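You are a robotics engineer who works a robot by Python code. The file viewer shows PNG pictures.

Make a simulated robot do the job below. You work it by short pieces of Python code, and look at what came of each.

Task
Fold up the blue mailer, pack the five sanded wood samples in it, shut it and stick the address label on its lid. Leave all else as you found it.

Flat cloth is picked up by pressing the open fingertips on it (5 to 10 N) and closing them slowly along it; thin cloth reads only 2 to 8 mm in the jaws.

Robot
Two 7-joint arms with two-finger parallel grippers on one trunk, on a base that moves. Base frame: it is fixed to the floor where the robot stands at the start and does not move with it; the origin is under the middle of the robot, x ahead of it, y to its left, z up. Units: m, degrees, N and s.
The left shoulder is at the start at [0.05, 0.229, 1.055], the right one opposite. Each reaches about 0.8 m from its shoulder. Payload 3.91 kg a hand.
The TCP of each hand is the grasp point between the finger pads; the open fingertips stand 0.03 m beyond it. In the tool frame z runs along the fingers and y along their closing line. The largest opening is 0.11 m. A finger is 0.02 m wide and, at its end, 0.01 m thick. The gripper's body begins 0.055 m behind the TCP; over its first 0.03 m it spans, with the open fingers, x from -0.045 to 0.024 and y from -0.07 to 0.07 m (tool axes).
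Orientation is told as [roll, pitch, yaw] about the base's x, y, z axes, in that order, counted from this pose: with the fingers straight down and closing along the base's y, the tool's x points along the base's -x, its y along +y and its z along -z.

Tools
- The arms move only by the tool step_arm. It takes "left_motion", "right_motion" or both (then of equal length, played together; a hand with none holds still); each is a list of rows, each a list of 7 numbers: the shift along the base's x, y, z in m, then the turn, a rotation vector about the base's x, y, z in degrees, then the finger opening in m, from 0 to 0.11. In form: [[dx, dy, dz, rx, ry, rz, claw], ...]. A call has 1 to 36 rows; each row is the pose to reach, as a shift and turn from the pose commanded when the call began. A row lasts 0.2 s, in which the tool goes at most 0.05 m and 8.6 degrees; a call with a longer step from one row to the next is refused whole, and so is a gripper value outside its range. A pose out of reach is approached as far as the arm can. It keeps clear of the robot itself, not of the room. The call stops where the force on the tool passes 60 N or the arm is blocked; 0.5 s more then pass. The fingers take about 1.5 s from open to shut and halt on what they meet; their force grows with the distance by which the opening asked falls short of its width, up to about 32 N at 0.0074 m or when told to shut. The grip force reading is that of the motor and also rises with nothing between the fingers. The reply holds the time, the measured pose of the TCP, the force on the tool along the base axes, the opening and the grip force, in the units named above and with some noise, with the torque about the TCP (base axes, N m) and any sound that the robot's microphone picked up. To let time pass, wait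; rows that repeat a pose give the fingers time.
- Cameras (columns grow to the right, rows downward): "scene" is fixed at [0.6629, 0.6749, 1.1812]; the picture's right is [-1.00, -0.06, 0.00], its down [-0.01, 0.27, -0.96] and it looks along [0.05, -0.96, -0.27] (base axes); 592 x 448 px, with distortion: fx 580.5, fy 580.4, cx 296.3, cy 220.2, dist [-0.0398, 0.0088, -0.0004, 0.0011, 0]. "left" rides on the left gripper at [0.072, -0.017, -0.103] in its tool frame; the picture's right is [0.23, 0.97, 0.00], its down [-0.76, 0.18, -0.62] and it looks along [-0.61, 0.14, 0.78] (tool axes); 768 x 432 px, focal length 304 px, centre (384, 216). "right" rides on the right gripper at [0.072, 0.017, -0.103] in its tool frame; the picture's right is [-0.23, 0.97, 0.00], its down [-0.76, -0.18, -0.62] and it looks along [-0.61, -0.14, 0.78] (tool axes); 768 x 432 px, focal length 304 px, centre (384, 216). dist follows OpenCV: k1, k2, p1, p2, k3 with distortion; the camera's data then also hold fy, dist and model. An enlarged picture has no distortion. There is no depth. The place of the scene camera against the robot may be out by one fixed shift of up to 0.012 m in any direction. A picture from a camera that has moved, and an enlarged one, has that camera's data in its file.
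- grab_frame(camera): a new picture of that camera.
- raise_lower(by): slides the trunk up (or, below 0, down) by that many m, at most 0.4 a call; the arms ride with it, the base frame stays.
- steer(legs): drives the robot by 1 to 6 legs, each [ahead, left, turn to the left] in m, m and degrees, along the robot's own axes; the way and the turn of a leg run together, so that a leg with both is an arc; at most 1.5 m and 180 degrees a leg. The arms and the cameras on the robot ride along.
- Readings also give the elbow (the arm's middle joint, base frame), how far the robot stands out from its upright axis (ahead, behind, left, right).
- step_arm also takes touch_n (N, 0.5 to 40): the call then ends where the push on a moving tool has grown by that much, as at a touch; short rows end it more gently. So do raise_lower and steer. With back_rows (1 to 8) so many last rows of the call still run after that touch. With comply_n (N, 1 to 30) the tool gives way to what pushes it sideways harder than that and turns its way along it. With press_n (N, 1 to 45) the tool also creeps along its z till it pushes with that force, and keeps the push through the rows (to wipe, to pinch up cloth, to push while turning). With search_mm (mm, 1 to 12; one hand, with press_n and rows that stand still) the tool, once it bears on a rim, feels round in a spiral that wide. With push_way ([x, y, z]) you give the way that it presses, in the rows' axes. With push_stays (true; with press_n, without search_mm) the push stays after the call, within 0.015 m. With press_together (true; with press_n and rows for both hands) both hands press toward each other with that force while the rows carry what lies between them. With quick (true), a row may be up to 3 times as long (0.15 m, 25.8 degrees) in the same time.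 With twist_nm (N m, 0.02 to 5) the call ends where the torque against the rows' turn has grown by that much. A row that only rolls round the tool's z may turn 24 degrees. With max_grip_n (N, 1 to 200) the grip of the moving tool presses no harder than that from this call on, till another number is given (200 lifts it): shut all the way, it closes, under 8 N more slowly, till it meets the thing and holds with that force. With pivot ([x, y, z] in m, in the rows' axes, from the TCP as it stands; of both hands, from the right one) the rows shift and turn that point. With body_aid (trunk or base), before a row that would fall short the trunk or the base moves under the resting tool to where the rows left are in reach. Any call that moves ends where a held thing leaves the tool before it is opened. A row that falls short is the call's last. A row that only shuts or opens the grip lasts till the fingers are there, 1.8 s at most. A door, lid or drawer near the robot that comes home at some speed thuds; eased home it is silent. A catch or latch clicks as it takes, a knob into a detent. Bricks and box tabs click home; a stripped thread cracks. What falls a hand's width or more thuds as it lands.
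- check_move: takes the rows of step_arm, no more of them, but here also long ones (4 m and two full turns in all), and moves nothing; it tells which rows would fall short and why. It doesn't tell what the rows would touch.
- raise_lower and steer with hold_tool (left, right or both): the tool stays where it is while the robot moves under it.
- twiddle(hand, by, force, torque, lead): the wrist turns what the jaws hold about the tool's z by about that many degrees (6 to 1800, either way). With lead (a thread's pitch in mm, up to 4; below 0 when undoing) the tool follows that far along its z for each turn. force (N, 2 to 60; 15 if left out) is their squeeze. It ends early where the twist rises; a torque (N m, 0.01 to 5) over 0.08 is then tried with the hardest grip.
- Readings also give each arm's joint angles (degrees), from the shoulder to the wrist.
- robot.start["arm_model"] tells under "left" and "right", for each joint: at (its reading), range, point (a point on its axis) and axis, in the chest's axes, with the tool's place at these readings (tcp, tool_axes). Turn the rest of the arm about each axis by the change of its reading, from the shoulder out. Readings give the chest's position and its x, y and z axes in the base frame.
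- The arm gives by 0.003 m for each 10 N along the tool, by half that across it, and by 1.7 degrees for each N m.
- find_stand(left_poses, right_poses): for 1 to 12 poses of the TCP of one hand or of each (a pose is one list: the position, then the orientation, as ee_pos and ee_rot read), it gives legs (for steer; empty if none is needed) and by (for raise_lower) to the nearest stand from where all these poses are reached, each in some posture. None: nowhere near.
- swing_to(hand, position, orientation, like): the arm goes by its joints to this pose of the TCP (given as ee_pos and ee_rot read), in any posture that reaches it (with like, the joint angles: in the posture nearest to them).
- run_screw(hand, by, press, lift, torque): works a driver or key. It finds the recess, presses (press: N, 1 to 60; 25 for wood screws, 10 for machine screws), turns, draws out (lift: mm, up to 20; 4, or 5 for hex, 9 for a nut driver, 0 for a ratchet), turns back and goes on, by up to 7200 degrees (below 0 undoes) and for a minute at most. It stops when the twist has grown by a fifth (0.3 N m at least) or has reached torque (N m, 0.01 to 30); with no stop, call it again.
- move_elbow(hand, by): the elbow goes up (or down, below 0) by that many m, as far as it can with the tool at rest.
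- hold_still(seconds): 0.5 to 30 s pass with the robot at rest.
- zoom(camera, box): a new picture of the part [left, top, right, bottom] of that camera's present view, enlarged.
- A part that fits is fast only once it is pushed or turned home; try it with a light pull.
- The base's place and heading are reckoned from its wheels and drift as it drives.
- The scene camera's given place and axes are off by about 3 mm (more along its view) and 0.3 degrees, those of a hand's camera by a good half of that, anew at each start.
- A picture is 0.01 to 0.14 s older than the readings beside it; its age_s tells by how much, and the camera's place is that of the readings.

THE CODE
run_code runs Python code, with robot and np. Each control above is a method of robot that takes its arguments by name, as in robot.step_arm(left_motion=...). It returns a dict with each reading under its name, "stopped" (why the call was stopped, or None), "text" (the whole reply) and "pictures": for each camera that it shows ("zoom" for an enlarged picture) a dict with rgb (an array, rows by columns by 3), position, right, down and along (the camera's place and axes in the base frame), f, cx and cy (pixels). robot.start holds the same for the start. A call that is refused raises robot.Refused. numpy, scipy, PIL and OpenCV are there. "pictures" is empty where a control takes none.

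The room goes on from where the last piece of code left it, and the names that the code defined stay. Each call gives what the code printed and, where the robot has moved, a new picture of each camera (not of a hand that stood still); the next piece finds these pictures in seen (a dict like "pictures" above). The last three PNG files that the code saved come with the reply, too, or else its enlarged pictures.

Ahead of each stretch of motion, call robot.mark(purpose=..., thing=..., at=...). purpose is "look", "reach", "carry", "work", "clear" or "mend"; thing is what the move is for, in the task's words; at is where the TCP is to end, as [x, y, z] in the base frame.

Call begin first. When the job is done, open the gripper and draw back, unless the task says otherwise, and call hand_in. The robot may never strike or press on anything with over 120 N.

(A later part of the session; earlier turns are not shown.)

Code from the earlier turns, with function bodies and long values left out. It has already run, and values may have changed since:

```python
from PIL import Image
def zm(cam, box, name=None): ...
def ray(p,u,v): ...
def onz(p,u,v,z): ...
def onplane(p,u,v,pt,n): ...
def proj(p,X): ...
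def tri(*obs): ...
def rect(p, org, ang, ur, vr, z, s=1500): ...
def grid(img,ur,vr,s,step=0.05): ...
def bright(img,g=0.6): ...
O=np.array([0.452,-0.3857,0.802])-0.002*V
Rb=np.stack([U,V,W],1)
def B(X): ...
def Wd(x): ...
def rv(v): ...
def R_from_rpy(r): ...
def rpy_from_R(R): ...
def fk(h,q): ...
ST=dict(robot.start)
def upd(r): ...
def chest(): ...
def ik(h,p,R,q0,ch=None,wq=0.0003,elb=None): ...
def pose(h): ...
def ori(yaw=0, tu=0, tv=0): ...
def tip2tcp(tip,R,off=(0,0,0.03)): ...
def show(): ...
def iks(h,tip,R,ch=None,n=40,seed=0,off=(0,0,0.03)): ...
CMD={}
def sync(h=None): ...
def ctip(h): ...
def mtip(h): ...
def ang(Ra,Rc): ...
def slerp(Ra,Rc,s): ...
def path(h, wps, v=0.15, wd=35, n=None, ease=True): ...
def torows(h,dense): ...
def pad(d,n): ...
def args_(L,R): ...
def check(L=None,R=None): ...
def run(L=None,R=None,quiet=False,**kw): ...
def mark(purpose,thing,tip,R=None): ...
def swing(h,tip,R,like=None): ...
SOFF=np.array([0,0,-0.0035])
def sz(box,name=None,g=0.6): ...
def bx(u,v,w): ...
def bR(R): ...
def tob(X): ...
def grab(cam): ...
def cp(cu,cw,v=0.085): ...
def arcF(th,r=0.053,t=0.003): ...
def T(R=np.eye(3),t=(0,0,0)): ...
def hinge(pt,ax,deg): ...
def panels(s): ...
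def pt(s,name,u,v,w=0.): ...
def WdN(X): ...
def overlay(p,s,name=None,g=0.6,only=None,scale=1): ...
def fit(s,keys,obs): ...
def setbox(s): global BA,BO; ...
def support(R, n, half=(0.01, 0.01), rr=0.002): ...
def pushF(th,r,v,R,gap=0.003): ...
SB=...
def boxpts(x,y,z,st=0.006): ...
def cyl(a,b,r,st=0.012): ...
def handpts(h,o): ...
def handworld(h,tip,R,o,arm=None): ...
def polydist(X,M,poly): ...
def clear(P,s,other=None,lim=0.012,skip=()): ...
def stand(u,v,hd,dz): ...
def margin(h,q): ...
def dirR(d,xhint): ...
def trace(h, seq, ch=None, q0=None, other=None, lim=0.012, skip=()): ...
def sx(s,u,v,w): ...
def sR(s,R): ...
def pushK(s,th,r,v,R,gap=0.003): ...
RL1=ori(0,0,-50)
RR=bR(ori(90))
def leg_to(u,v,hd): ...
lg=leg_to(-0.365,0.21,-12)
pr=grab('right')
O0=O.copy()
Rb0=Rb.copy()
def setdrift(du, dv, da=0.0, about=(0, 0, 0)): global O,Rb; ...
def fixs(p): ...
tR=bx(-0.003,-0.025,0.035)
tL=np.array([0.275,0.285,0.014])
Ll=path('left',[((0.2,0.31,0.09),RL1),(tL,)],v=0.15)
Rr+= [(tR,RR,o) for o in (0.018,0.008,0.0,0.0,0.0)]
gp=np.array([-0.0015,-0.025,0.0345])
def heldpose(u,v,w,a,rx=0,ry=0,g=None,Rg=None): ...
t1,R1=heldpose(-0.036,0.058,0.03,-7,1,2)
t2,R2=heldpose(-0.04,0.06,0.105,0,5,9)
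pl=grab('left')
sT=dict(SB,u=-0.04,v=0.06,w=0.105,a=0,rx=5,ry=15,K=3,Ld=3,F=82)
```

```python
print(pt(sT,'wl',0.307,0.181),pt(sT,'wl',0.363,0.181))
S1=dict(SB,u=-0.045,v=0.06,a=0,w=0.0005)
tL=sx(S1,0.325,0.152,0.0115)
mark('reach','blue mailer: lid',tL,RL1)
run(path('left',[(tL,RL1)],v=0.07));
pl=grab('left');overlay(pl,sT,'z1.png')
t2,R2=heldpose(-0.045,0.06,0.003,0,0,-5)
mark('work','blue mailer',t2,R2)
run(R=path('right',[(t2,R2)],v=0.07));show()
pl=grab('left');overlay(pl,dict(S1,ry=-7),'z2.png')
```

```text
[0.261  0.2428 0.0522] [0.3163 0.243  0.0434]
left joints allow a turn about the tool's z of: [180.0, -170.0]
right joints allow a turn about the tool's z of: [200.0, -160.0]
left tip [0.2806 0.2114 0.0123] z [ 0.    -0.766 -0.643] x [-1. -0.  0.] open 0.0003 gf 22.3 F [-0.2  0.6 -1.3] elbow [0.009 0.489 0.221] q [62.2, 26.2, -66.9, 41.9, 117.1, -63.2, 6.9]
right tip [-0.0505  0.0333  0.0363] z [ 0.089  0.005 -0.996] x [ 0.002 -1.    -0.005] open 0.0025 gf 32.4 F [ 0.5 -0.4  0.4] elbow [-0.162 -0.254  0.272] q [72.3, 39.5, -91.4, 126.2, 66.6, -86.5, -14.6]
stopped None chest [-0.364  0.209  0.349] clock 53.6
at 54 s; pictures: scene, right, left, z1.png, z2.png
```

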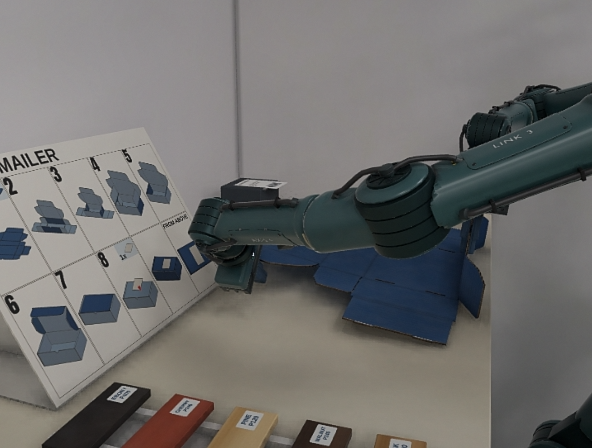

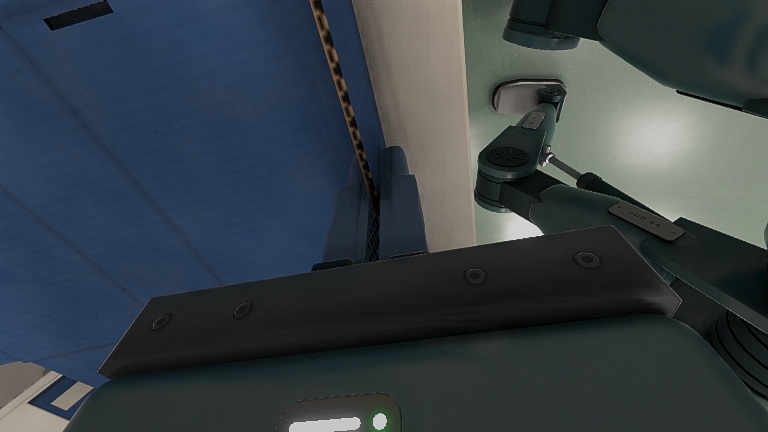

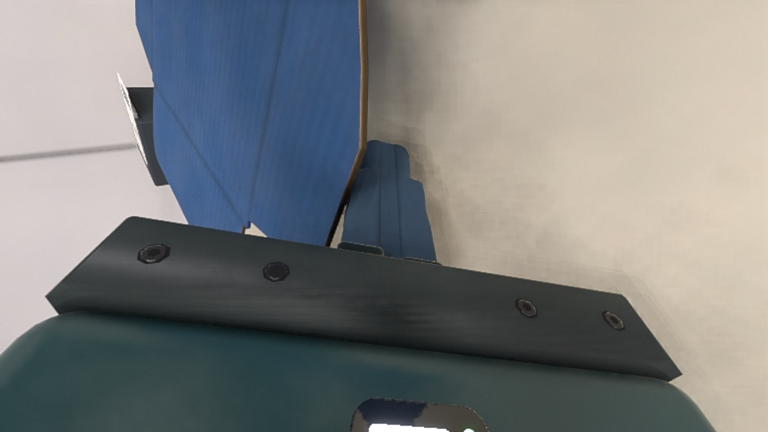

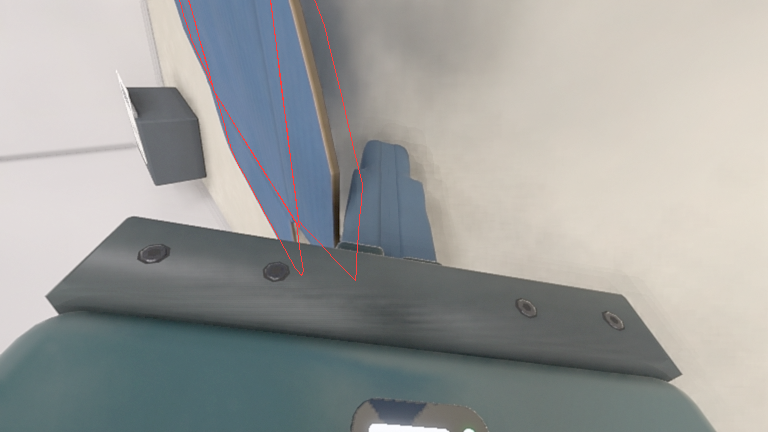

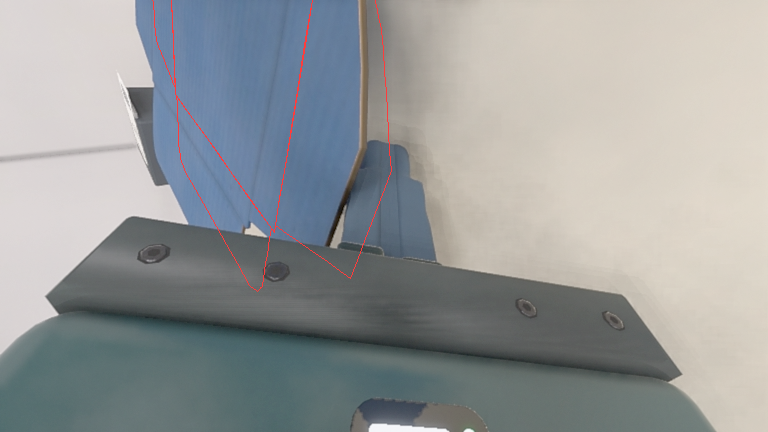

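```python
setbox(S1);RH=ori(0,32)
t0=ctip('right')
Rr=path('right',[(t0+[0,0,0.004],None,0.022),(t0*[1,1,0]+[-0.003,0,0.10],ori(88),0.04),(bx(0.055,-0.005,0.10),ori(5,25),0.11),(bx(0.08,0,0.025),RH)],v=0.12,wd=40)
print(len(Rr));check(R=Rr)
mark('reach','blue mailer: base',bx(0.08,0,0.005),RH)
run(R=Rr,quiet=True)
run(R=path('right',[(bx(0.08,0,-0.003),RH)],v=0.025));show()
pl=grab('left');pr=grab('right');overlay(pl,dict(S1,K=10),'z1.png');overlay(pr,dict(S1,K=10),'z2.png')
zz=sz([300,200,500,360]);overlay(zz,dict(S1,K=10),'z3.png')
```

```text
20
check: every row is in reach
right joints allow a turn about the tool's z of: [150.0, -300.0]
left tip [0.279  0.2118 0.0115] z [ 0.001 -0.766 -0.643] x [-1.    -0.    -0.002] open 0.0003 gf 22.0 F [ 0.7  0.6 -1.2] elbow [0.009 0.485 0.222] q [62.2, 26.1, -66.9, 41.7, 117.1, -63.2, 6.8]
right tip [0.0338 0.0591 0.0068] z [ 0.549  0.002 -0.836] x [-0.836 -0.    -0.549] open 0.11 gf 0.1 F [-4.  -2.6 20.8] elbow [-0.176 -0.228  0.207] q [57.7, 34.5, -89.9, 121.9, 25.5, -81.2, 78.8]
stopped None chest [-0.365  0.209  0.351] clock 59.6
at 60 s; pictures: scene, right, z1.png, z2.png, z3.png
```

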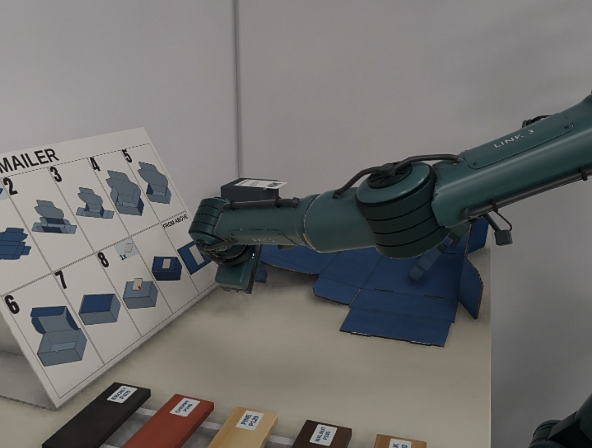

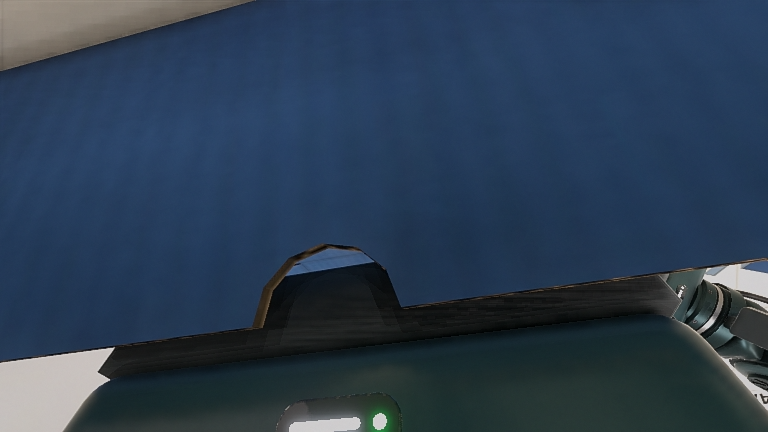

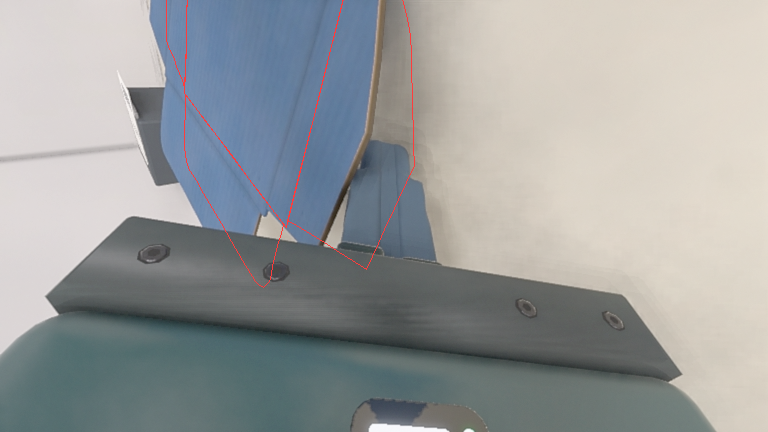

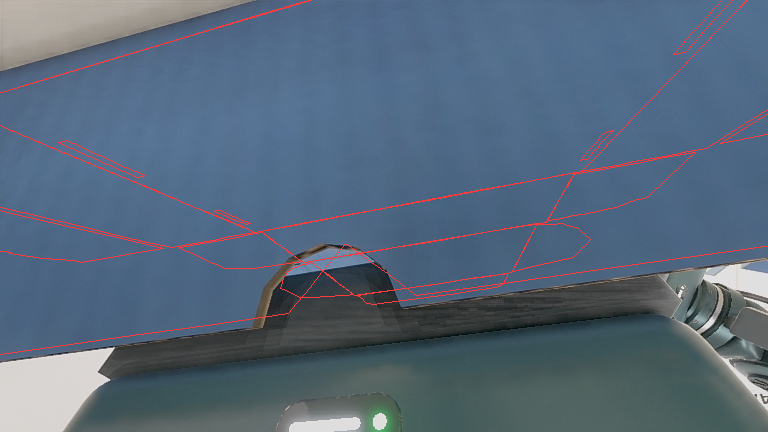

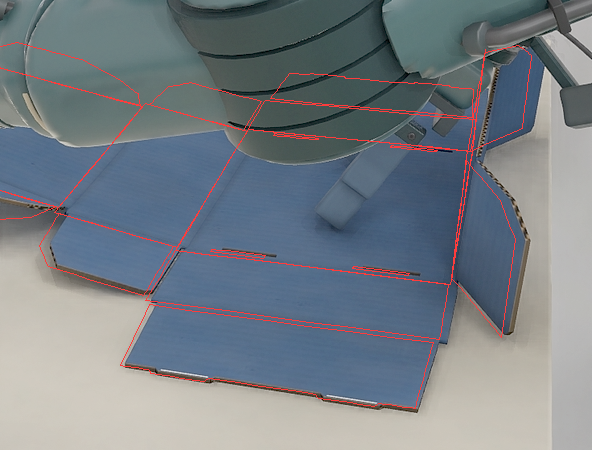

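```python
SB=fit(dict(S1,K=12,wl=3,Ld=0),['u','v','a','K','wl','F','eFl'],[(zz,('base',0.024,0.1165),(420,274)),(zz,('base',0.056,0.1165),(362,268)),(zz,('base',0.108,0.1165),(276,256)),(zz,('base',0.140,0.1165),(223,249)),(zz,('Il',0.007,0.283),(417,409)),(zz,('Il',0.154,0.283),(125,364)),(zz,('base',0.024,-0.1165),(452,151)),
 (pl,('wl',0.307,0.181),(366,133)),(pl,('Ld',0.393,0.111),(266,211)),(zz,('eKl',0.220,0.195),(56,267)),(zz,('eFl',-0.058,0.195),(524,238)),(zz,('eFl',-0.002,0.195),(505,333))])
setbox(SB);print(tob(mtip('left')),tob(mtip('right')))
overlay(pl,SB,'z1.png');overlay(pr,SB,'z2.png');overlay(zz,SB,'z3.png')
```

```text
{'u': -0.0534, 'v': 0.0586, 'a': -1.3473, 'K': 11.8763, 'wl': 11.6766, 'F': 87.8919, 'eFl': -22.6361} res mm [-0.6  0.2  0.7 -0.6 -0.6 -0.3 -0.4 -0.2  1.  -0.7  0.5 -1.2  1.   0.5
 -0.5  2.2  1.   0.9  1.6 -3.8 -1.7  0.8  1.6  2.5]
[0.3287 0.161  0.0115] [0.0871 0.0026 0.0068]
at 60 s; pictures: z1.png, z2.png, z3.png
```

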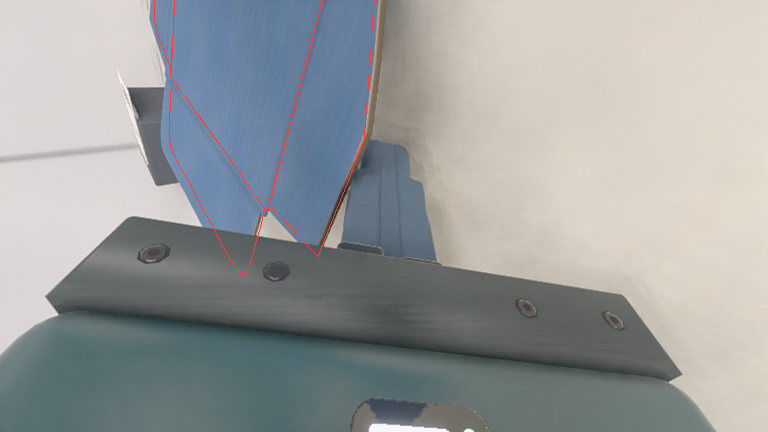

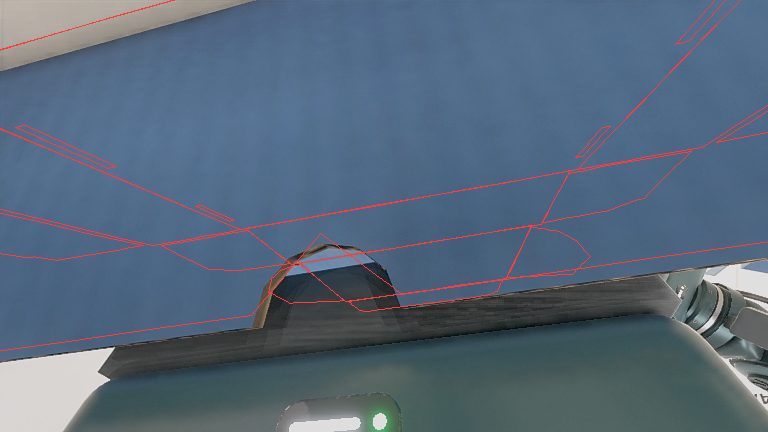

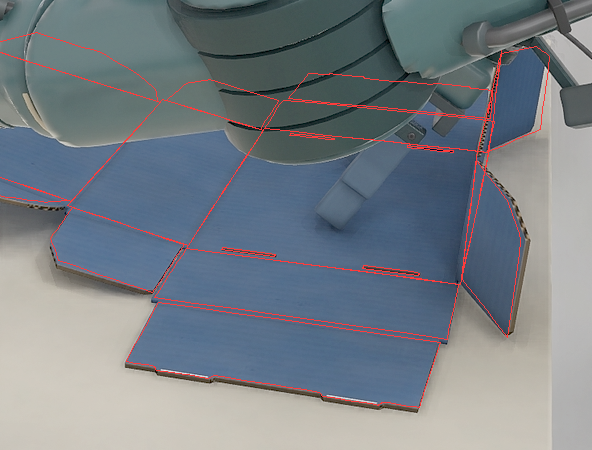

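```python
RL1b=bR(RL1);RL2=bR(dirR((-0.48,-0.70,-0.52),(-1,0.0,0)))
w=[];seq=[]
for th,r,v,k in [(15,.17,.152,0),(30,.168,.142,.2),(45,.165,.135,.5),(60,.16,.13,.8),(75,.155,.125,1),(90,.15,.12,1)]:
    R=slerp(RL1b,RL2,k);w.append((pushK(SB,th,r,v,R),R));seq.append((th,w[-1][0],R,0,dict(SB,K=th-3,Ld=8,wl=12)))
trace('left',seq,lim=0.015)
Ll=path('left',w,v=0.08);check(Ll)
mark('work','blue mailer: back wall',*w[-1])
run(Ll);show()
zz=sz([230,90,520,360]);overlay(zz,dict(SB,K=85,Ld=10),'z3.png')
```

```text
15 q [ 65  25 -67  40 117 -66   7] m38  elb [0.01 0.48 0.23] tip-wl:2 fing-wl:0
30 q [ 68  26 -67  43 118 -72  11] m41  elb [0.02 0.48 0.25] tip-wl:3 fing-wl:0 brk-wl:9
45 q [ 70  25 -67  44 121 -81  13] m33  elb [0.02 0.48 0.26] tip-wl:7 fing-wl:3 brk-wl:3
60 q [ 71  25 -67  47 124 -88  16] m26  elb [0.02 0.48 0.26] tip-wl:6 fing-wl:10
75 q [ 69  28 -67  57 127 -90  20] m25  elb [0.02 0.49 0.26] tip-Ld:12 tip-wl:4
90 q [ 67  34 -67  72 127 -83  28] m31  elb [0.01 0.52 0.25] tip-Ld:3 tip-wl:2
check: every row is in reach
left joints allow a turn about the tool's z of: [200.0, -160.0]
left tip [0.1206 0.1688 0.1492] z [-0.495 -0.695 -0.521] x [-0.869  0.405  0.286] open 0.0003 gf 22.2 F [-0.2 -0.8  0.2] elbow [0.007 0.522 0.248] q [66.2, 33.4, -65.1, 72.3, 125.5, -83.6, 28.6]
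right tip [0.0337 0.0591 0.0067] z [ 0.549  0.002 -0.836] x [-0.836 -0.    -0.549] open 0.11 gf 0.1 F [-1.5 -2.6 19.7] elbow [-0.177 -0.227  0.206] q [57.8, 34.6, -89.8, 122.0, 25.5, -81.3, 78.8]
stopped None chest [-0.366  0.208  0.351] clock 63.4
at 63 s; pictures: scene, left, z3.png
```

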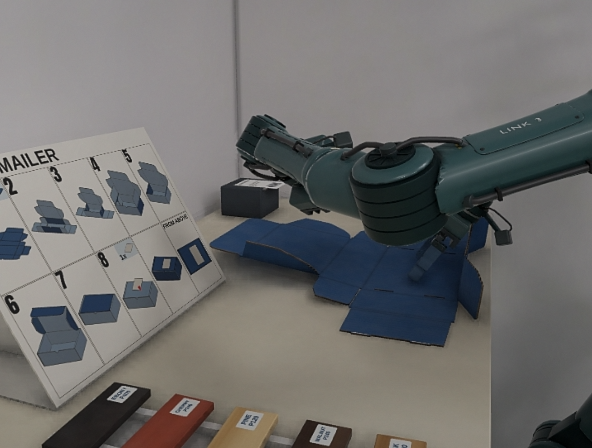

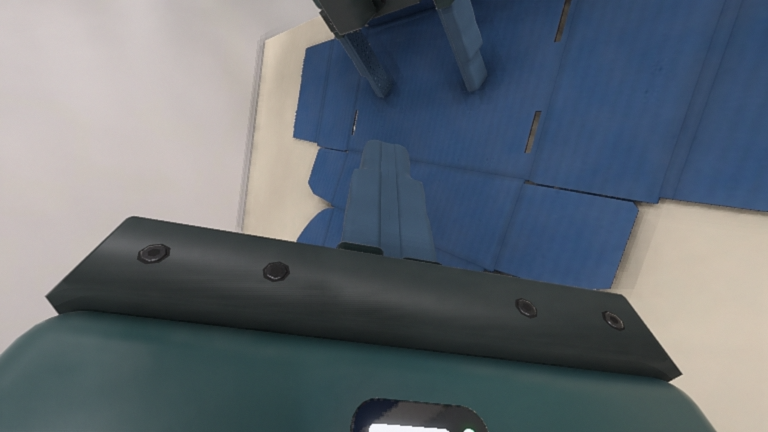

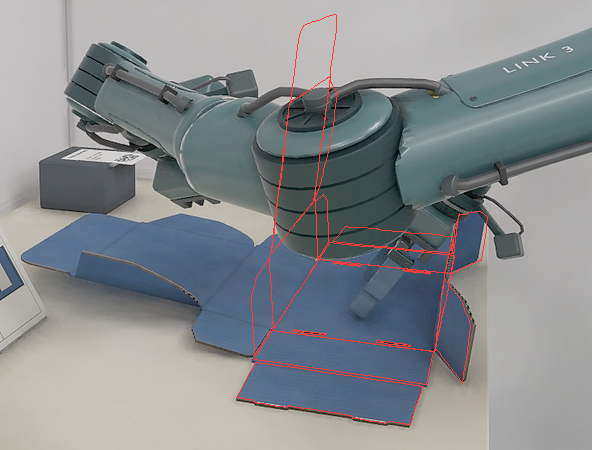

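```python
zz=sz([200,195,380,330],'z1.png');pl=grab('left');overlay(pl,dict(SB,K=5,wl=45),'z2.png');overlay(zz,dict(SB,K=5,wl=45),'z3.png')
```

```text
at 63 s; pictures: z1.png, z2.png, z3.png
```

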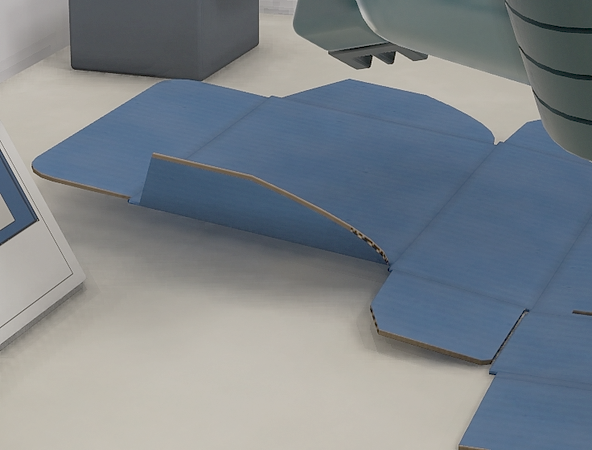

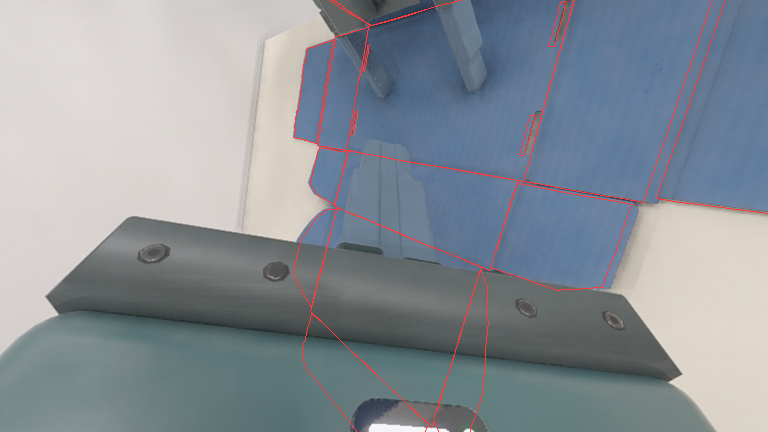

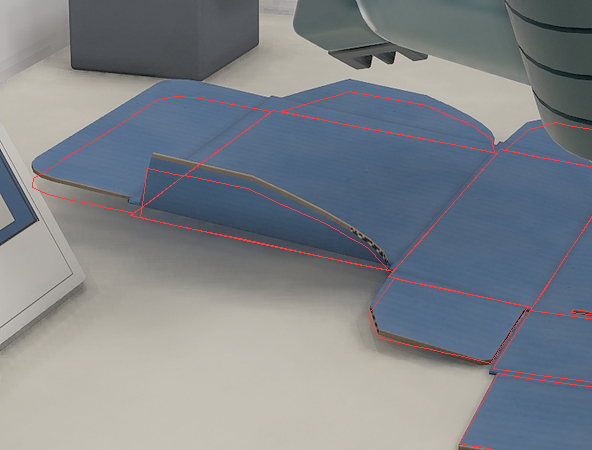

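```python
SB=fit(dict(SB,K=7,wl=45),['K','Ld','wl','Tk'],[(zz,('wl',0.363,0.181),(153,153)),(zz,('wl',0.307,0.181),(252,175)),(zz,('Ld',0.393,0.111),(128,198)),(zz,('Ld',0.393,-0.111),(272,96)),(zz,('K',0.239,0.119),(389,272)),(zz,('eKl',0.220,0.195),(378,330)),(zz,('wr',0.363,-0.181),(351,79)),(zz,('Tk',0.447,0.107),(52,177))])
for n,c in [('K',(0.239,.119)),('Ld',(0.32,.111)),('Ld',(0.393,.111)),('wl',(0.307,.181)),('Tk',(0.447,.107))]: print(n,c,tob(pt(SB,n,*c)))
print(ST['text'][-300:])
```

```text
{'K': 7.9193, 'Ld': -0.6733, 'wl': 45.5383, 'Tk': -1.1707} res mm [ 0.  -0.5  0.3  0.6  2.4  0.5  1.7  0.   0.3 -1.1  0.7  1.2 -0.   0.1
 -1.9 -0.1]
K (0.239, 0.119) [0.2383 0.119  0.0113]
Ld (0.32, 0.111) [0.3186 0.111  0.0215]
Ld (0.393, 0.111) [0.391  0.111  0.0307]
wl (0.307, 0.181) [0.2994 0.16   0.0695]
Tk (0.447, 0.107) [0.4447 0.107  0.0365]
 turn about the tool's z of: [200.0, -160.0]
trunk travel left (down, up): [-0.37, 0.133]
robot x, y, heading: [0.1552, -0.0929, -26.7]
stands out: [0.611, 0.295, 0.457, 0.445]
chest position: [0.154, -0.0917, 1.1531]
chest axes: [[0.891, -0.454, 0.0014], [0.454, 0.891, 0.0], [-0.0013, 0.0006, 1.0]]
at 63 s; pictures: none, as the robot has not moved
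```

```python
RL0=bR(rv([0,0,14])@ori(0,0,-53))
w=[(bx(0.26,0.185,0.115),slerp(RL2,RL0,0.5)),(bx(0.335,0.20,0.06),RL0),(bx(0.345,0.17,0.012),RL0),(bx(0.352,0.14,0.009),RL0),(bx(0.355,0.112,0.009),RL0)]
Ll=path('left',w,v=0.11)
trace('left',[(i,t,R,0,SB) for i,(t,R,o) in enumerate(Ll)],lim=0.01);check(Ll)
```

```text
0 q [ 66  34 -65  72 125 -83  28] m31  elb [0.   0.53 0.25] 
1 q [ 65  36 -65  71 124 -81  27] m33  elb [0.   0.54 0.25] 
2 q [ 65  38 -64  70 123 -79  26] m35  elb [-0.    0.54  0.25] 
3 q [ 64  39 -64  69 122 -77  25] m37  elb [-0.01  0.55  0.25] 
4 q [ 64  40 -63  68 121 -75  25] m40  elb [-0.01  0.56  0.25] 
5 q [ 63  41 -63  67 120 -72  24] m42  elb [-0.01  0.56  0.25] 
6 q [ 62  41 -63  67 119 -68  24] m45  elb [-0.01  0.56  0.25] 
7 q [ 61  41 -63  66 117 -63  24] m46  elb [-0.02  0.56  0.24] 
8 q [ 60  41 -63  65 115 -58  24] m48  elb [-0.02  0.56  0.24] 
9 q [ 59  40 -63  63 114 -54  24] m50  elb [-0.02  0.56  0.23] 
10 q [ 58  37 -63  60 114 -52  23] m50  elb [-0.01  0.55  0.22] 
11 q [ 58  34 -63  56 114 -51  20] m50  elb [-0.01  0.53  0.22] 
12 q [ 57  30 -63  51 114 -51  18] m48  elb [-0.01  0.51  0.21] tip-table:7 body-table:10
13 q [ 58  27 -64  47 113 -50  18] m45  elb [-0.    0.49  0.21] tip-table:4 body-table:8
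14 q [ 59  23 -64  45 113 -50  18] m42  elb [0.   0.47 0.21] tip-Ld:6 tip-wl:6 tip-table:4 fing-wl:3 brk-wl:3 body-table:7
15 q [ 60  22 -65  43 112 -49  18] m41  elb [0.   0.46 0.21] tip-Ld:0 tip-wl:0 tip-table:4 fing-wl:0 brk-wl:0 body-wl:3 body-table:7
check: every row is in reach
at 63 s; pictures: scene
```

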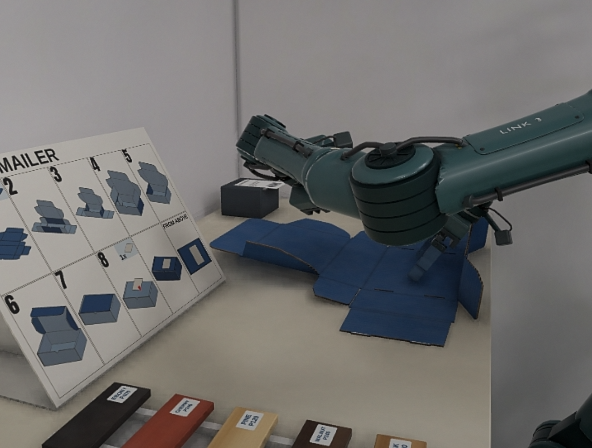

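```python
mark('mend','blue mailer: lid',*w[-1])
run(Ll,quiet=True)
pl=grab('left');overlay(pl,SB,'z1.png')
w2=[]
for th,r,v,k in [(12,.192,.098,0),(20,.185,.088,0.08),(30,.175,.082,.2),(42,.16,.08,.4)]:
    R=slerp(RL0,RL2,k);w2.append((pushK(SB,th,r,v,R,gap=0.008 if th<25 else 0.005),R))
print([tob(x[0]) for x in w2])
mark('work','blue mailer: back wall',*w2[-1])
run(path('left',w2,v=0.06));show()
zz=sz([200,120,440,330]);overlay(zz,dict(SB,K=38,Ld=12),'z3.png')
```

```text
[array([0.3572, 0.103 , 0.0225]), array([0.3448, 0.0927, 0.0461]), array([0.3227, 0.0861, 0.0734]), array([0.2912, 0.0831, 0.0933])]
left joints allow a turn about the tool's z of: [200.0, -150.0]
left tip [0.242  0.1401 0.0969] z [-0.098 -0.801 -0.591] x [-0.992  0.033  0.12 ] open 0.0003 gf 22.0 F [5.2 9.6 2. ] elbow [0.017 0.483 0.244] q [66.2, 26.1, -65.7, 56.4, 115.0, -64.7, 27.1]
right tip [0.0359 0.0578 0.0067] z [ 0.547 -0.01  -0.837] x [-0.837  0.015 -0.548] open 0.1096 gf 0.1 F [-1.4 -5.7 19.7] elbow [-0.176 -0.228  0.206] q [57.7, 34.5, -89.7, 121.9, 25.3, -81.9, 79.6]
stopped None chest [-0.365  0.21   0.349] clock 69.5
at 70 s; pictures: scene, left, z1.png, z3.png
```

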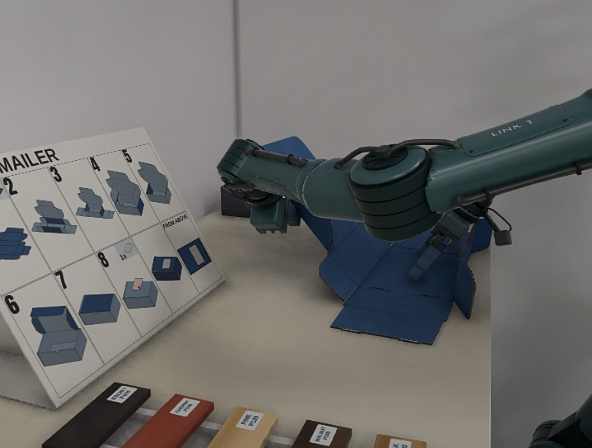

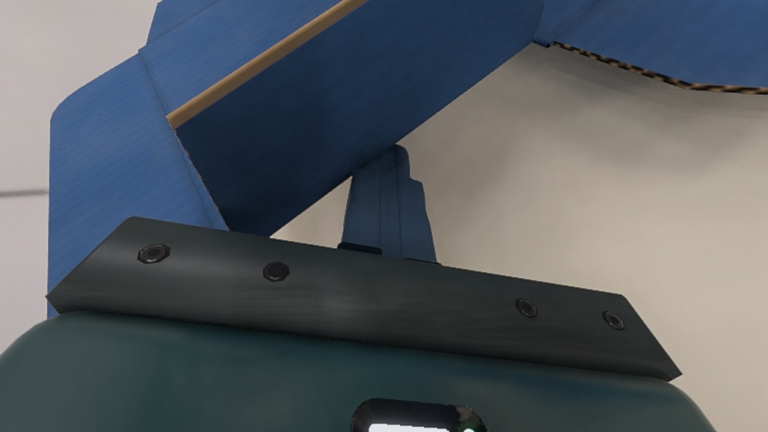

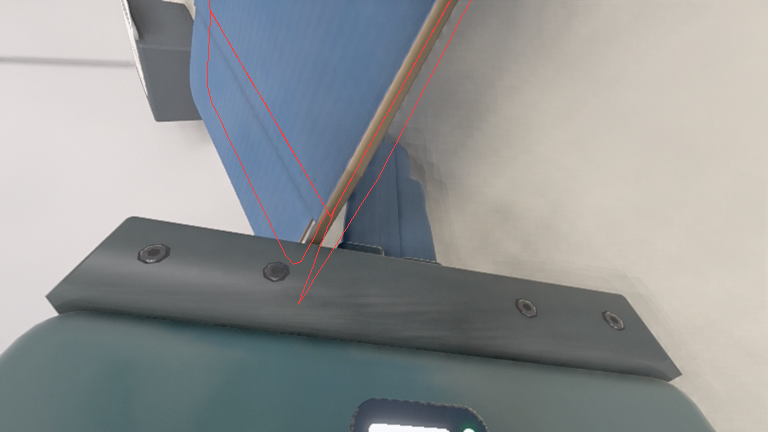

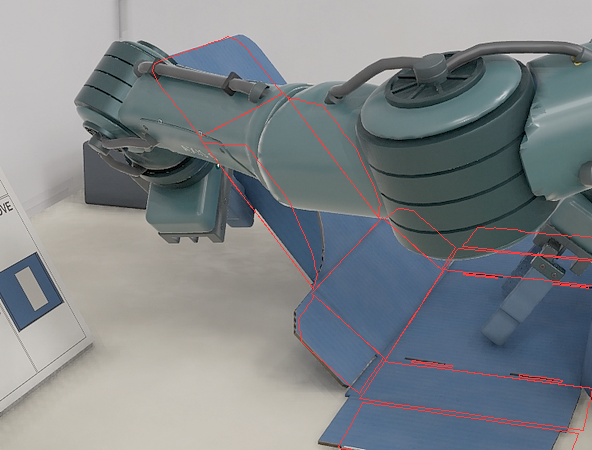

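```python
pl=grab('left');z=zm('left',[300,90,480,230]);Image.fromarray(bright(z['rgb'],0.5)).save('z1.png')
zz=sz([300,220,490,360],'z2.png');zy=sz([220,130,370,290],'z3.png')
```

```text
at 70 s; pictures: z1.png, z2.png, z3.png
```

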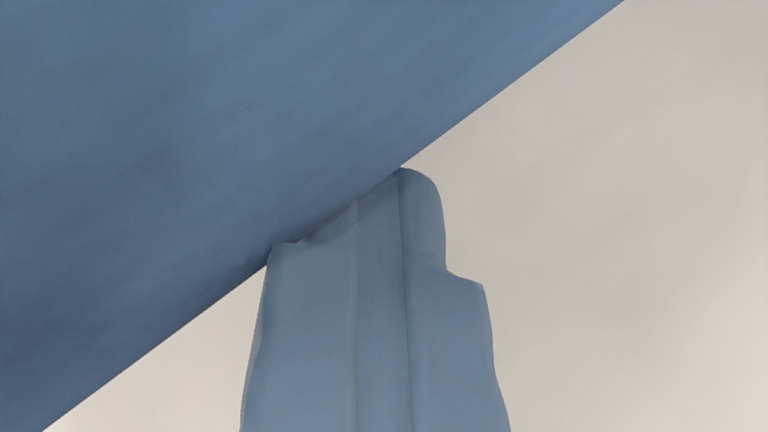

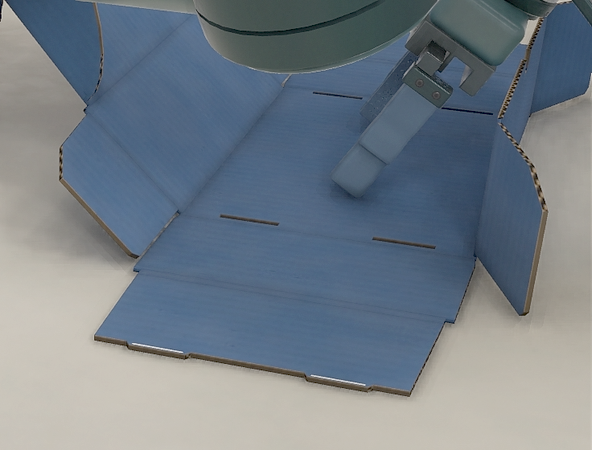

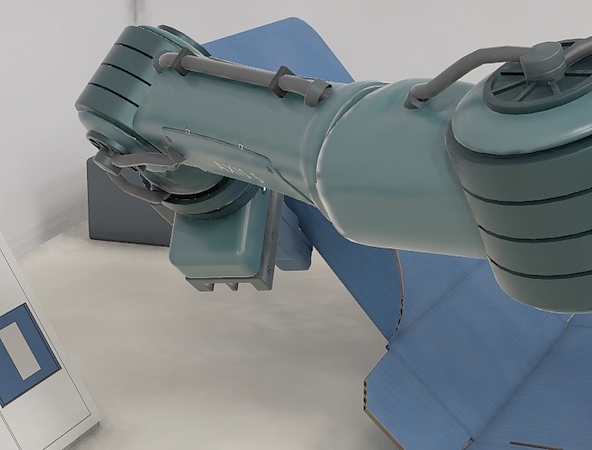

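```python
SB=fit(dict(SB,K=40,Ld=10),['u','v','a','K','Ld','F'],[(zz,('base',0.024,0.1165),(435,247)),(zz,('base',0.056,0.1165),(373,238)),(zz,('base',0.108,0.1165),(279,224)),(zz,('base',0.140,0.1165),(220,215)),(zz,('Il',0.007,0.283),(410,392)),(zz,('Il',0.154,0.283),(94,336)),(zz,('base',0.140,-0.1165),(313,93)),(zz,('base',0.108,-0.1165),(362,98)),
 (zz,('eKl',0.220,0.195),(62,177)),(zz,('F',-0.0765,0.119),(498,118)),(zy,('Tk',0.463,-0.097),(297,18))])
setbox(SB);print(tob(mtip('left')),tob(mtip('right')),tob(ctip('left')))
overlay(pl,SB,'z1.png');overlay(zy,SB,'z2.png');overlay(zz,SB,'z3.png')
```

```text
{'u': -0.0521, 'v': 0.0609, 'a': -4.2373, 'K': 43.423, 'Ld': 4.703, 'F': 87.4082} res mm [-0.6  0.3 -0.1  0.2 -1.2 -0.  -0.2  0.2  0.6  0.1  0.7 -0.3  0.6 -0.4
  0.1  0.2  0.  -0.   0.  -0.1  0.1  0.1]
[0.2875 0.1007 0.0969] [0.088  0.0035 0.0067] [0.2875 0.1007 0.0969]
at 70 s; pictures: z1.png, z2.png, z3.png
```

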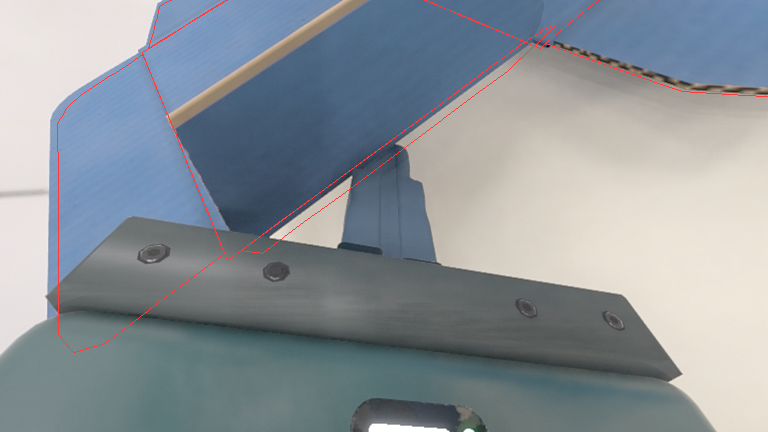

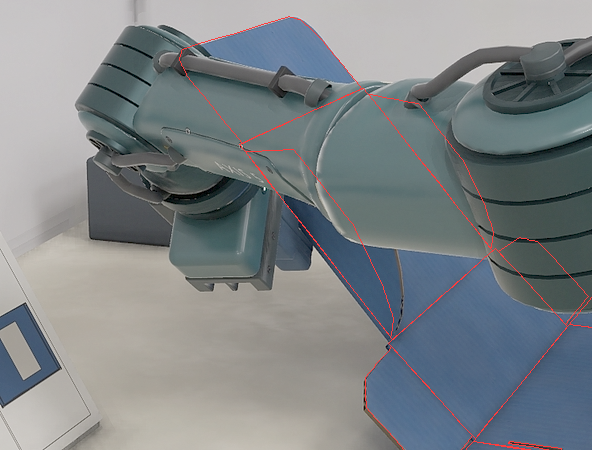

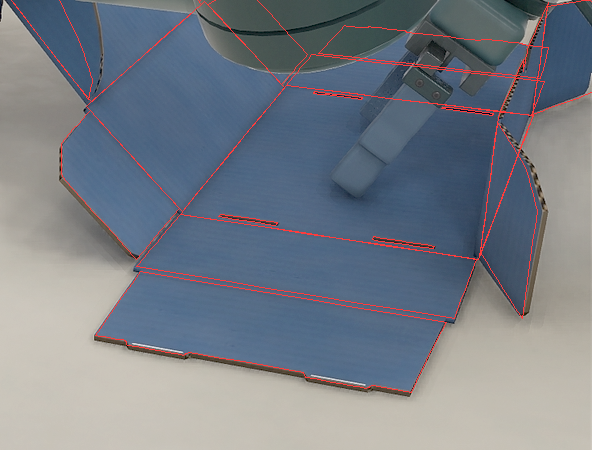

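```python
def pushK2(th,r,v,R,gap=0.003):
    t=tob(pushK(SB,th,r,v,R,gap));t[1]=v;return bx(*t)
Rc=CMD['left'][1];RL2=bR(dirR((-0.48,-0.70,-0.52),(-1,0.0,0)))
w=[];seq=[]
for th,r,v,k in [(47,.16,.104,.4),(55,.16,.104,1),(66,.158,.102,1),(78,.15,.096,1),(90,.135,.09,1)]:
    R=slerp(Rc,RL2,k);w.append((pushK2(th,r,v,R),R));seq.append((th,w[-1][0],R,0,dict(SB,K=th-2,Ld=5,wl=46)))
trace('left',seq,lim=0.012)
mark('work','blue mailer: back wall',*w[-1])
run(path('left',w,v=0.06,wd=20));show()
zz=sz([260,70,500,350]);overlay(zz,dict(SB,K=88,Ld=5),'z3.png')
```

```text
47 q [ 70  18 -65  39 119 -81  16] m34  elb [0.03 0.44 0.26] tip-Ld:0 tip-wl:0 fing-Ld:4 fing-wl:0 brk-wl:11 body-wl:10
55 q [  78    3  -65    8  119 -102    0] m5 ERR 0.009 2 elb [0.03 0.36 0.29] tip-Ld:1 tip-wl:4 fing-Ld:6 fing-wl:4 body-Tk:12
66 q [ 74  12 -64  29 121 -99  11] m16  elb [0.03 0.41 0.27] tip-Ld:1 tip-wl:6 fing-Ld:7 fing-wl:7
78 q [ 69  20 -64  51 122 -92  20] m22  elb [0.02 0.46 0.25] tip-Ld:0 tip-wl:7 fing-Ld:9 fing-wl:11
90 q [ 66  25 -64  63 122 -87  25] m28  elb [0.02 0.48 0.24] tip-Ld:0 tip-wl:8
left hand out of reach, approached as far as the arm can: row 7 (row 7: the arm is stretched; short by 0.004 m and 5.0 degrees) | left joints allow a turn about the tool's z of: [170.0, -170.0]
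left tip [0.221  0.1397 0.1122] z [-0.439 -0.71  -0.55 ] x [-0.898  0.363  0.249] open 0.0003 gf 22.0 F [1.6 4.1 0.3] elbow [0.032 0.365 0.285] q [76.9, 4.1, -64.3, 9.8, 118.0, -97.6, 1.7]
right tip [0.0361 0.0578 0.0067] z [ 0.549 -0.01  -0.836] x [-0.836  0.015 -0.549] open 0.1096 gf 0.1 F [-0.2 -2.8 20.6] elbow [-0.175 -0.225  0.205] q [57.8, 34.4, -89.6, 122.0, 25.4, -82.0, 79.6]
stopped None chest [-0.365  0.21   0.347] clock 71.5
at 71 s; pictures: scene, left, z3.png
```

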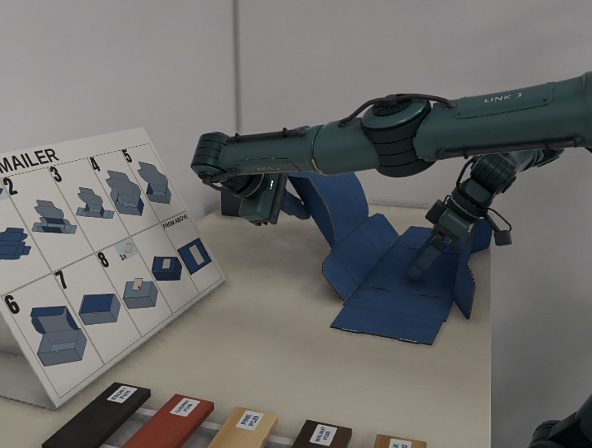

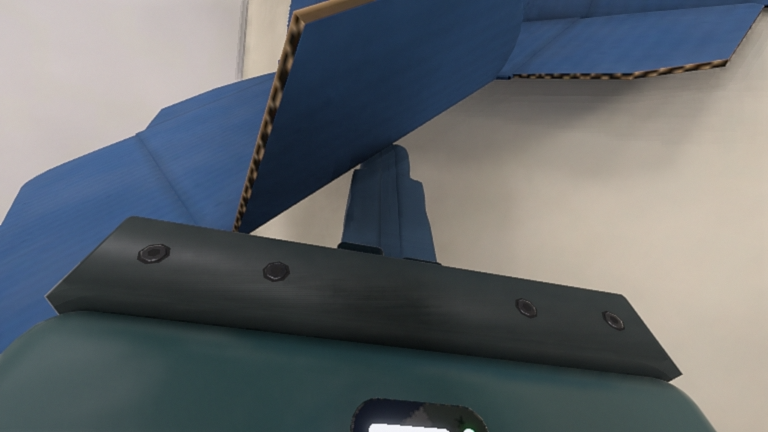

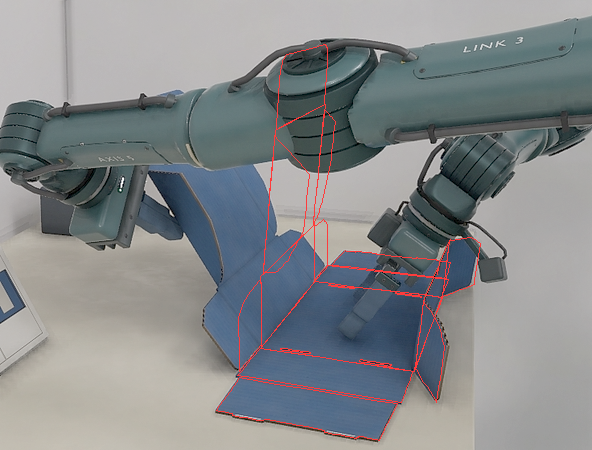

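```python
print(tob(ctip('left')))
def go(L=None,R=None,**kw):
    c=robot.check_move(**args_(L,R))
    if 'every row is in reach' not in c['text']:
        print('NOT RUN:',c['text'][:900]);raise RuntimeError('reach')
    return run(L,R,**kw)
Rc=CMD['left'][1];w=[]
for th,r,v,k in [(66,.158,.102,0.3),(78,.15,.096,1),(90,.135,.09,1)]:
    R=slerp(Rc,RL2,k);w.append((pushK2(th,r,v,R),R))
go(path('left',w,v=0.06,wd=20));show()
zz=sz([260,70,500,350]);overlay(zz,dict(SB,K=88,Ld=5),'z3.png')
```

```text
[0.2666 0.0988 0.1122]
left joints allow a turn about the tool's z of: [200.0, -160.0]
left tip [0.1239 0.1379 0.1317] z [-0.533 -0.665 -0.524] x [-0.845  0.449  0.289] open 0.0003 gf 22.5 F [ 1.6 -0.6 -0.1] elbow [0.018 0.483 0.244] q [67.0, 26.0, -66.5, 64.1, 124.0, -85.5, 25.1]
right tip [0.0353 0.058  0.0049] z [ 0.549 -0.006 -0.836] x [-0.836  0.009 -0.549] open 0.1098 gf 0.0 F [-0.6 -3.4 19.7] elbow [-0.175 -0.225  0.205] q [57.8, 34.4, -89.7, 122.0, 25.5, -81.7, 79.2]
stopped None chest [-0.365  0.21   0.348] clock 73.9
at 74 s; pictures: scene, left, z3.png
```

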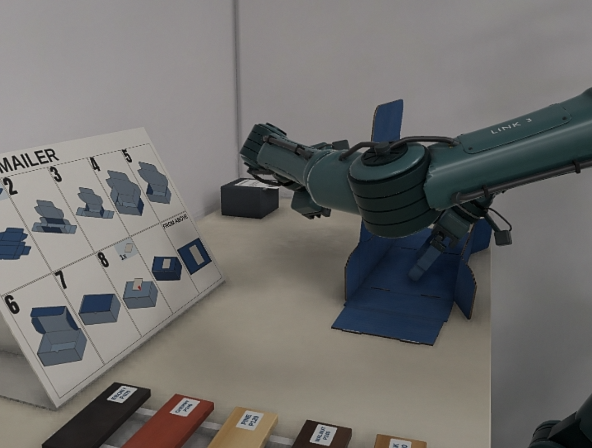

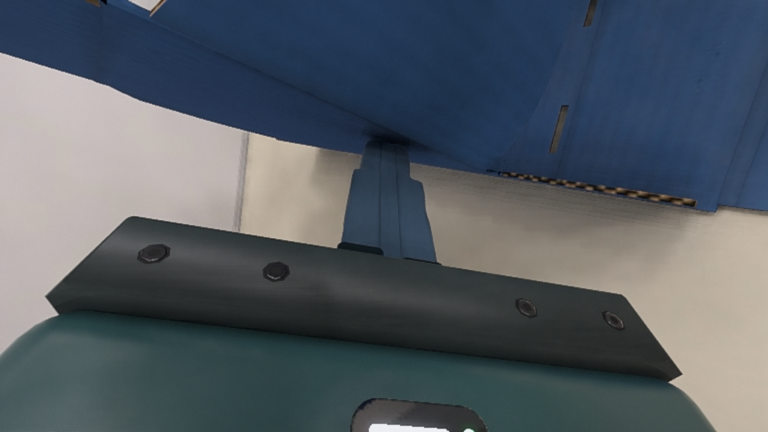

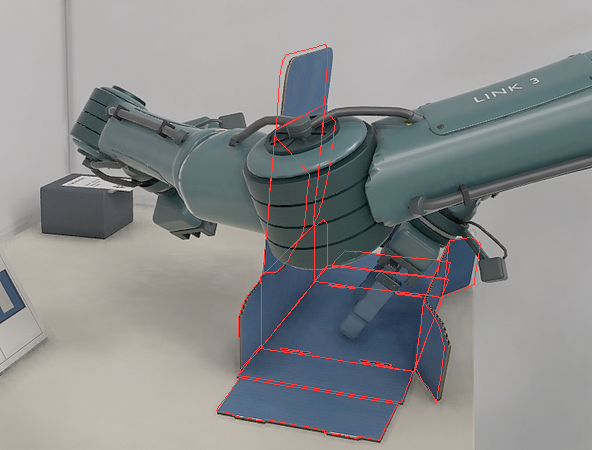

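```python
w=[];seq=[]
for th,r,v in [(94,.11,.09),(98,.088,.088),(101,.066,.086),(110,.065,.086),(118,.065,.086)]:
    w.append((pushK2(th,r,v,RL2),RL2));seq.append((th,w[-1][0],RL2,0,dict(SB,K=th,Ld=1,wl=46)))
oth=handworld('right',mtip('right'),CMD['right'][1],0.11)
trace('left',seq,lim=0.010,other=oth)
print(clear(oth,dict(SB,K=118,Ld=2),lim=0.025,skip=('base',)))
mark('work','blue mailer: back wall',*w[-1])
go(path('left',w,v=0.05));show()
zz=sz([300,70,540,350]);overlay(zz,dict(SB,K=118,Ld=2),'z3.png')
```

```text
94 q [ 65  26 -67  65 123 -84  23] m30  elb [0.01 0.49 0.23] tip-Ld:0 tip-wl:8
98 q [ 63  26 -68  64 123 -83  22] m32  elb [0.01 0.49 0.22] tip-K:5 tip-Ld:0 tip-wl:9
101 q [ 61  25 -68  62 122 -82  19] m32  elb [0.01 0.48 0.22] tip-K:0 tip-Ld:2
110 q [ 60  26 -68  65 122 -81  20] m34  elb [0.   0.49 0.21] tip-K:0 tip-Ld:4
118 q [ 59  27 -68  68 122 -79  21] m35  elb [0.   0.49 0.21] tip-K:0 tip-Ld:6
['tip-table:2', 'fing-table:23', 'body-F:9', 'body-Ld:22', 'wrist-F:18']
left joints allow a turn about the tool's z of: [190.0, -170.0]
left tip [0.0927 0.1371 0.0604] z [-0.534 -0.665 -0.523] x [-0.844  0.451  0.289] open 0.0003 gf 21.8 F [ 2.7 -1.   3.2] elbow [0.001 0.492 0.212] q [59.0, 27.1, -68.4, 67.7, 121.4, -79.2, 20.9]
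right tip [0.0353 0.058  0.0049] z [ 0.549 -0.006 -0.836] x [-0.836  0.009 -0.549] open 0.1098 gf 0.2 F [-0.3 -3.4 20. ] elbow [-0.175 -0.227  0.207] q [57.7, 34.4, -89.8, 121.8, 25.3, -81.6, 79.2]
stopped None chest [-0.365  0.21   0.349] clock 76.4
at 76 s; pictures: scene, left, z3.png
```

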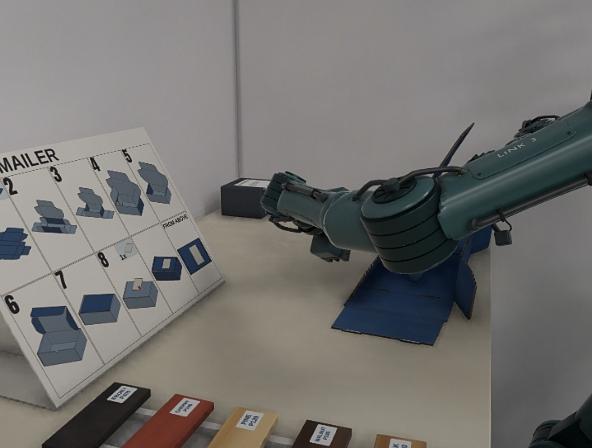

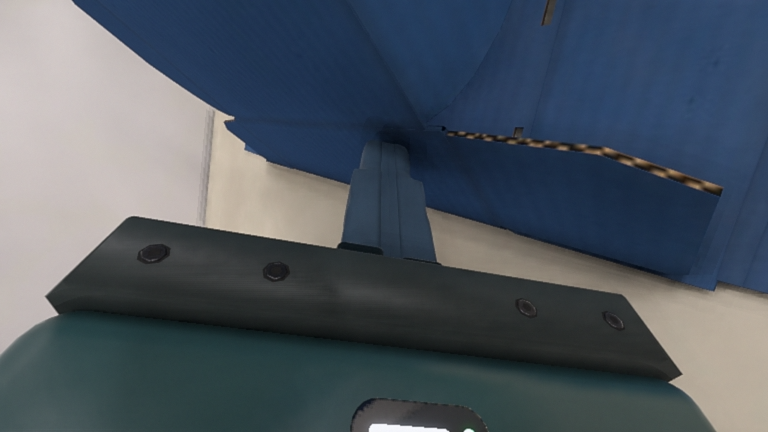

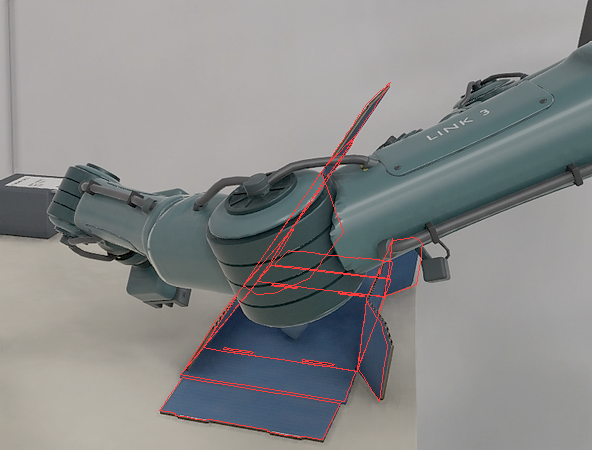

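```python
RHc=CMD['right'][1]
w=[(bx(0.084,0.0,0.014),RHc,0.11),(bx(0.068,-0.04,0.04),RHc,0.08),(bx(0.068,-0.2,0.045),RHc,0.03),(bx(0.06,-0.295,0.05),bR(ori(0,22)),0.02)]
Rr=path('right',w,v=0.15)
trace('right',[(i,t,R,o,dict(SB,K=118,Ld=2)) for i,(t,R,o) in enumerate(Rr)],lim=0.015,skip=('base',))
for K,Ld in((135,0),(150,0),(158,-10)):
    print(K,clear(handworld('right',*Rr[-1]),dict(SB,K=K,Ld=Ld),lim=0.03))
check(R=Rr)
```

```text
0 q [ 59  37 -89 125  27 -82  78] m19  elb [-0.18 -0.24  0.21] tip-table:14 body-F:11
1 q [ 59  41 -88 129  28 -82  78] m15  elb [-0.19 -0.25  0.22] body-F:12
2 q [ 60  46 -87 132  30 -80  76] m12  elb [-0.21 -0.27  0.24] 
3 q [ 61  53 -87 133  31 -76  73] m11  elb [-0.24 -0.29  0.25] 
4 q [ 61  59 -87 133  33 -71  70] m10  elb [-0.26 -0.31  0.26] 
5 q [ 61  65 -86 133  35 -66  66] m11  elb [-0.29 -0.32  0.28] 
6 q [ 61  70 -86 132  38 -61  62] m12  elb [-0.31 -0.33  0.29] 
7 q [ 62  75 -86 130  41 -56  57] m13  elb [-0.34 -0.33  0.3 ] 
8 q [ 63  78 -86 127  48 -54  51] m16  elb [-0.35 -0.33  0.31] 
9 q [ 65  80 -85 124  56 -55  44] m20  elb [-0.36 -0.33  0.32] 
10 q [ 66  82 -84 120  64 -57  37] m24  elb [-0.37 -0.33  0.32] 
11 q [ 67  82 -84 117  67 -58  34] m26  elb [-0.37 -0.33  0.33] 
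135 []
150 []
158 []
check: every row is in reach
at 76 s; pictures: scene
```

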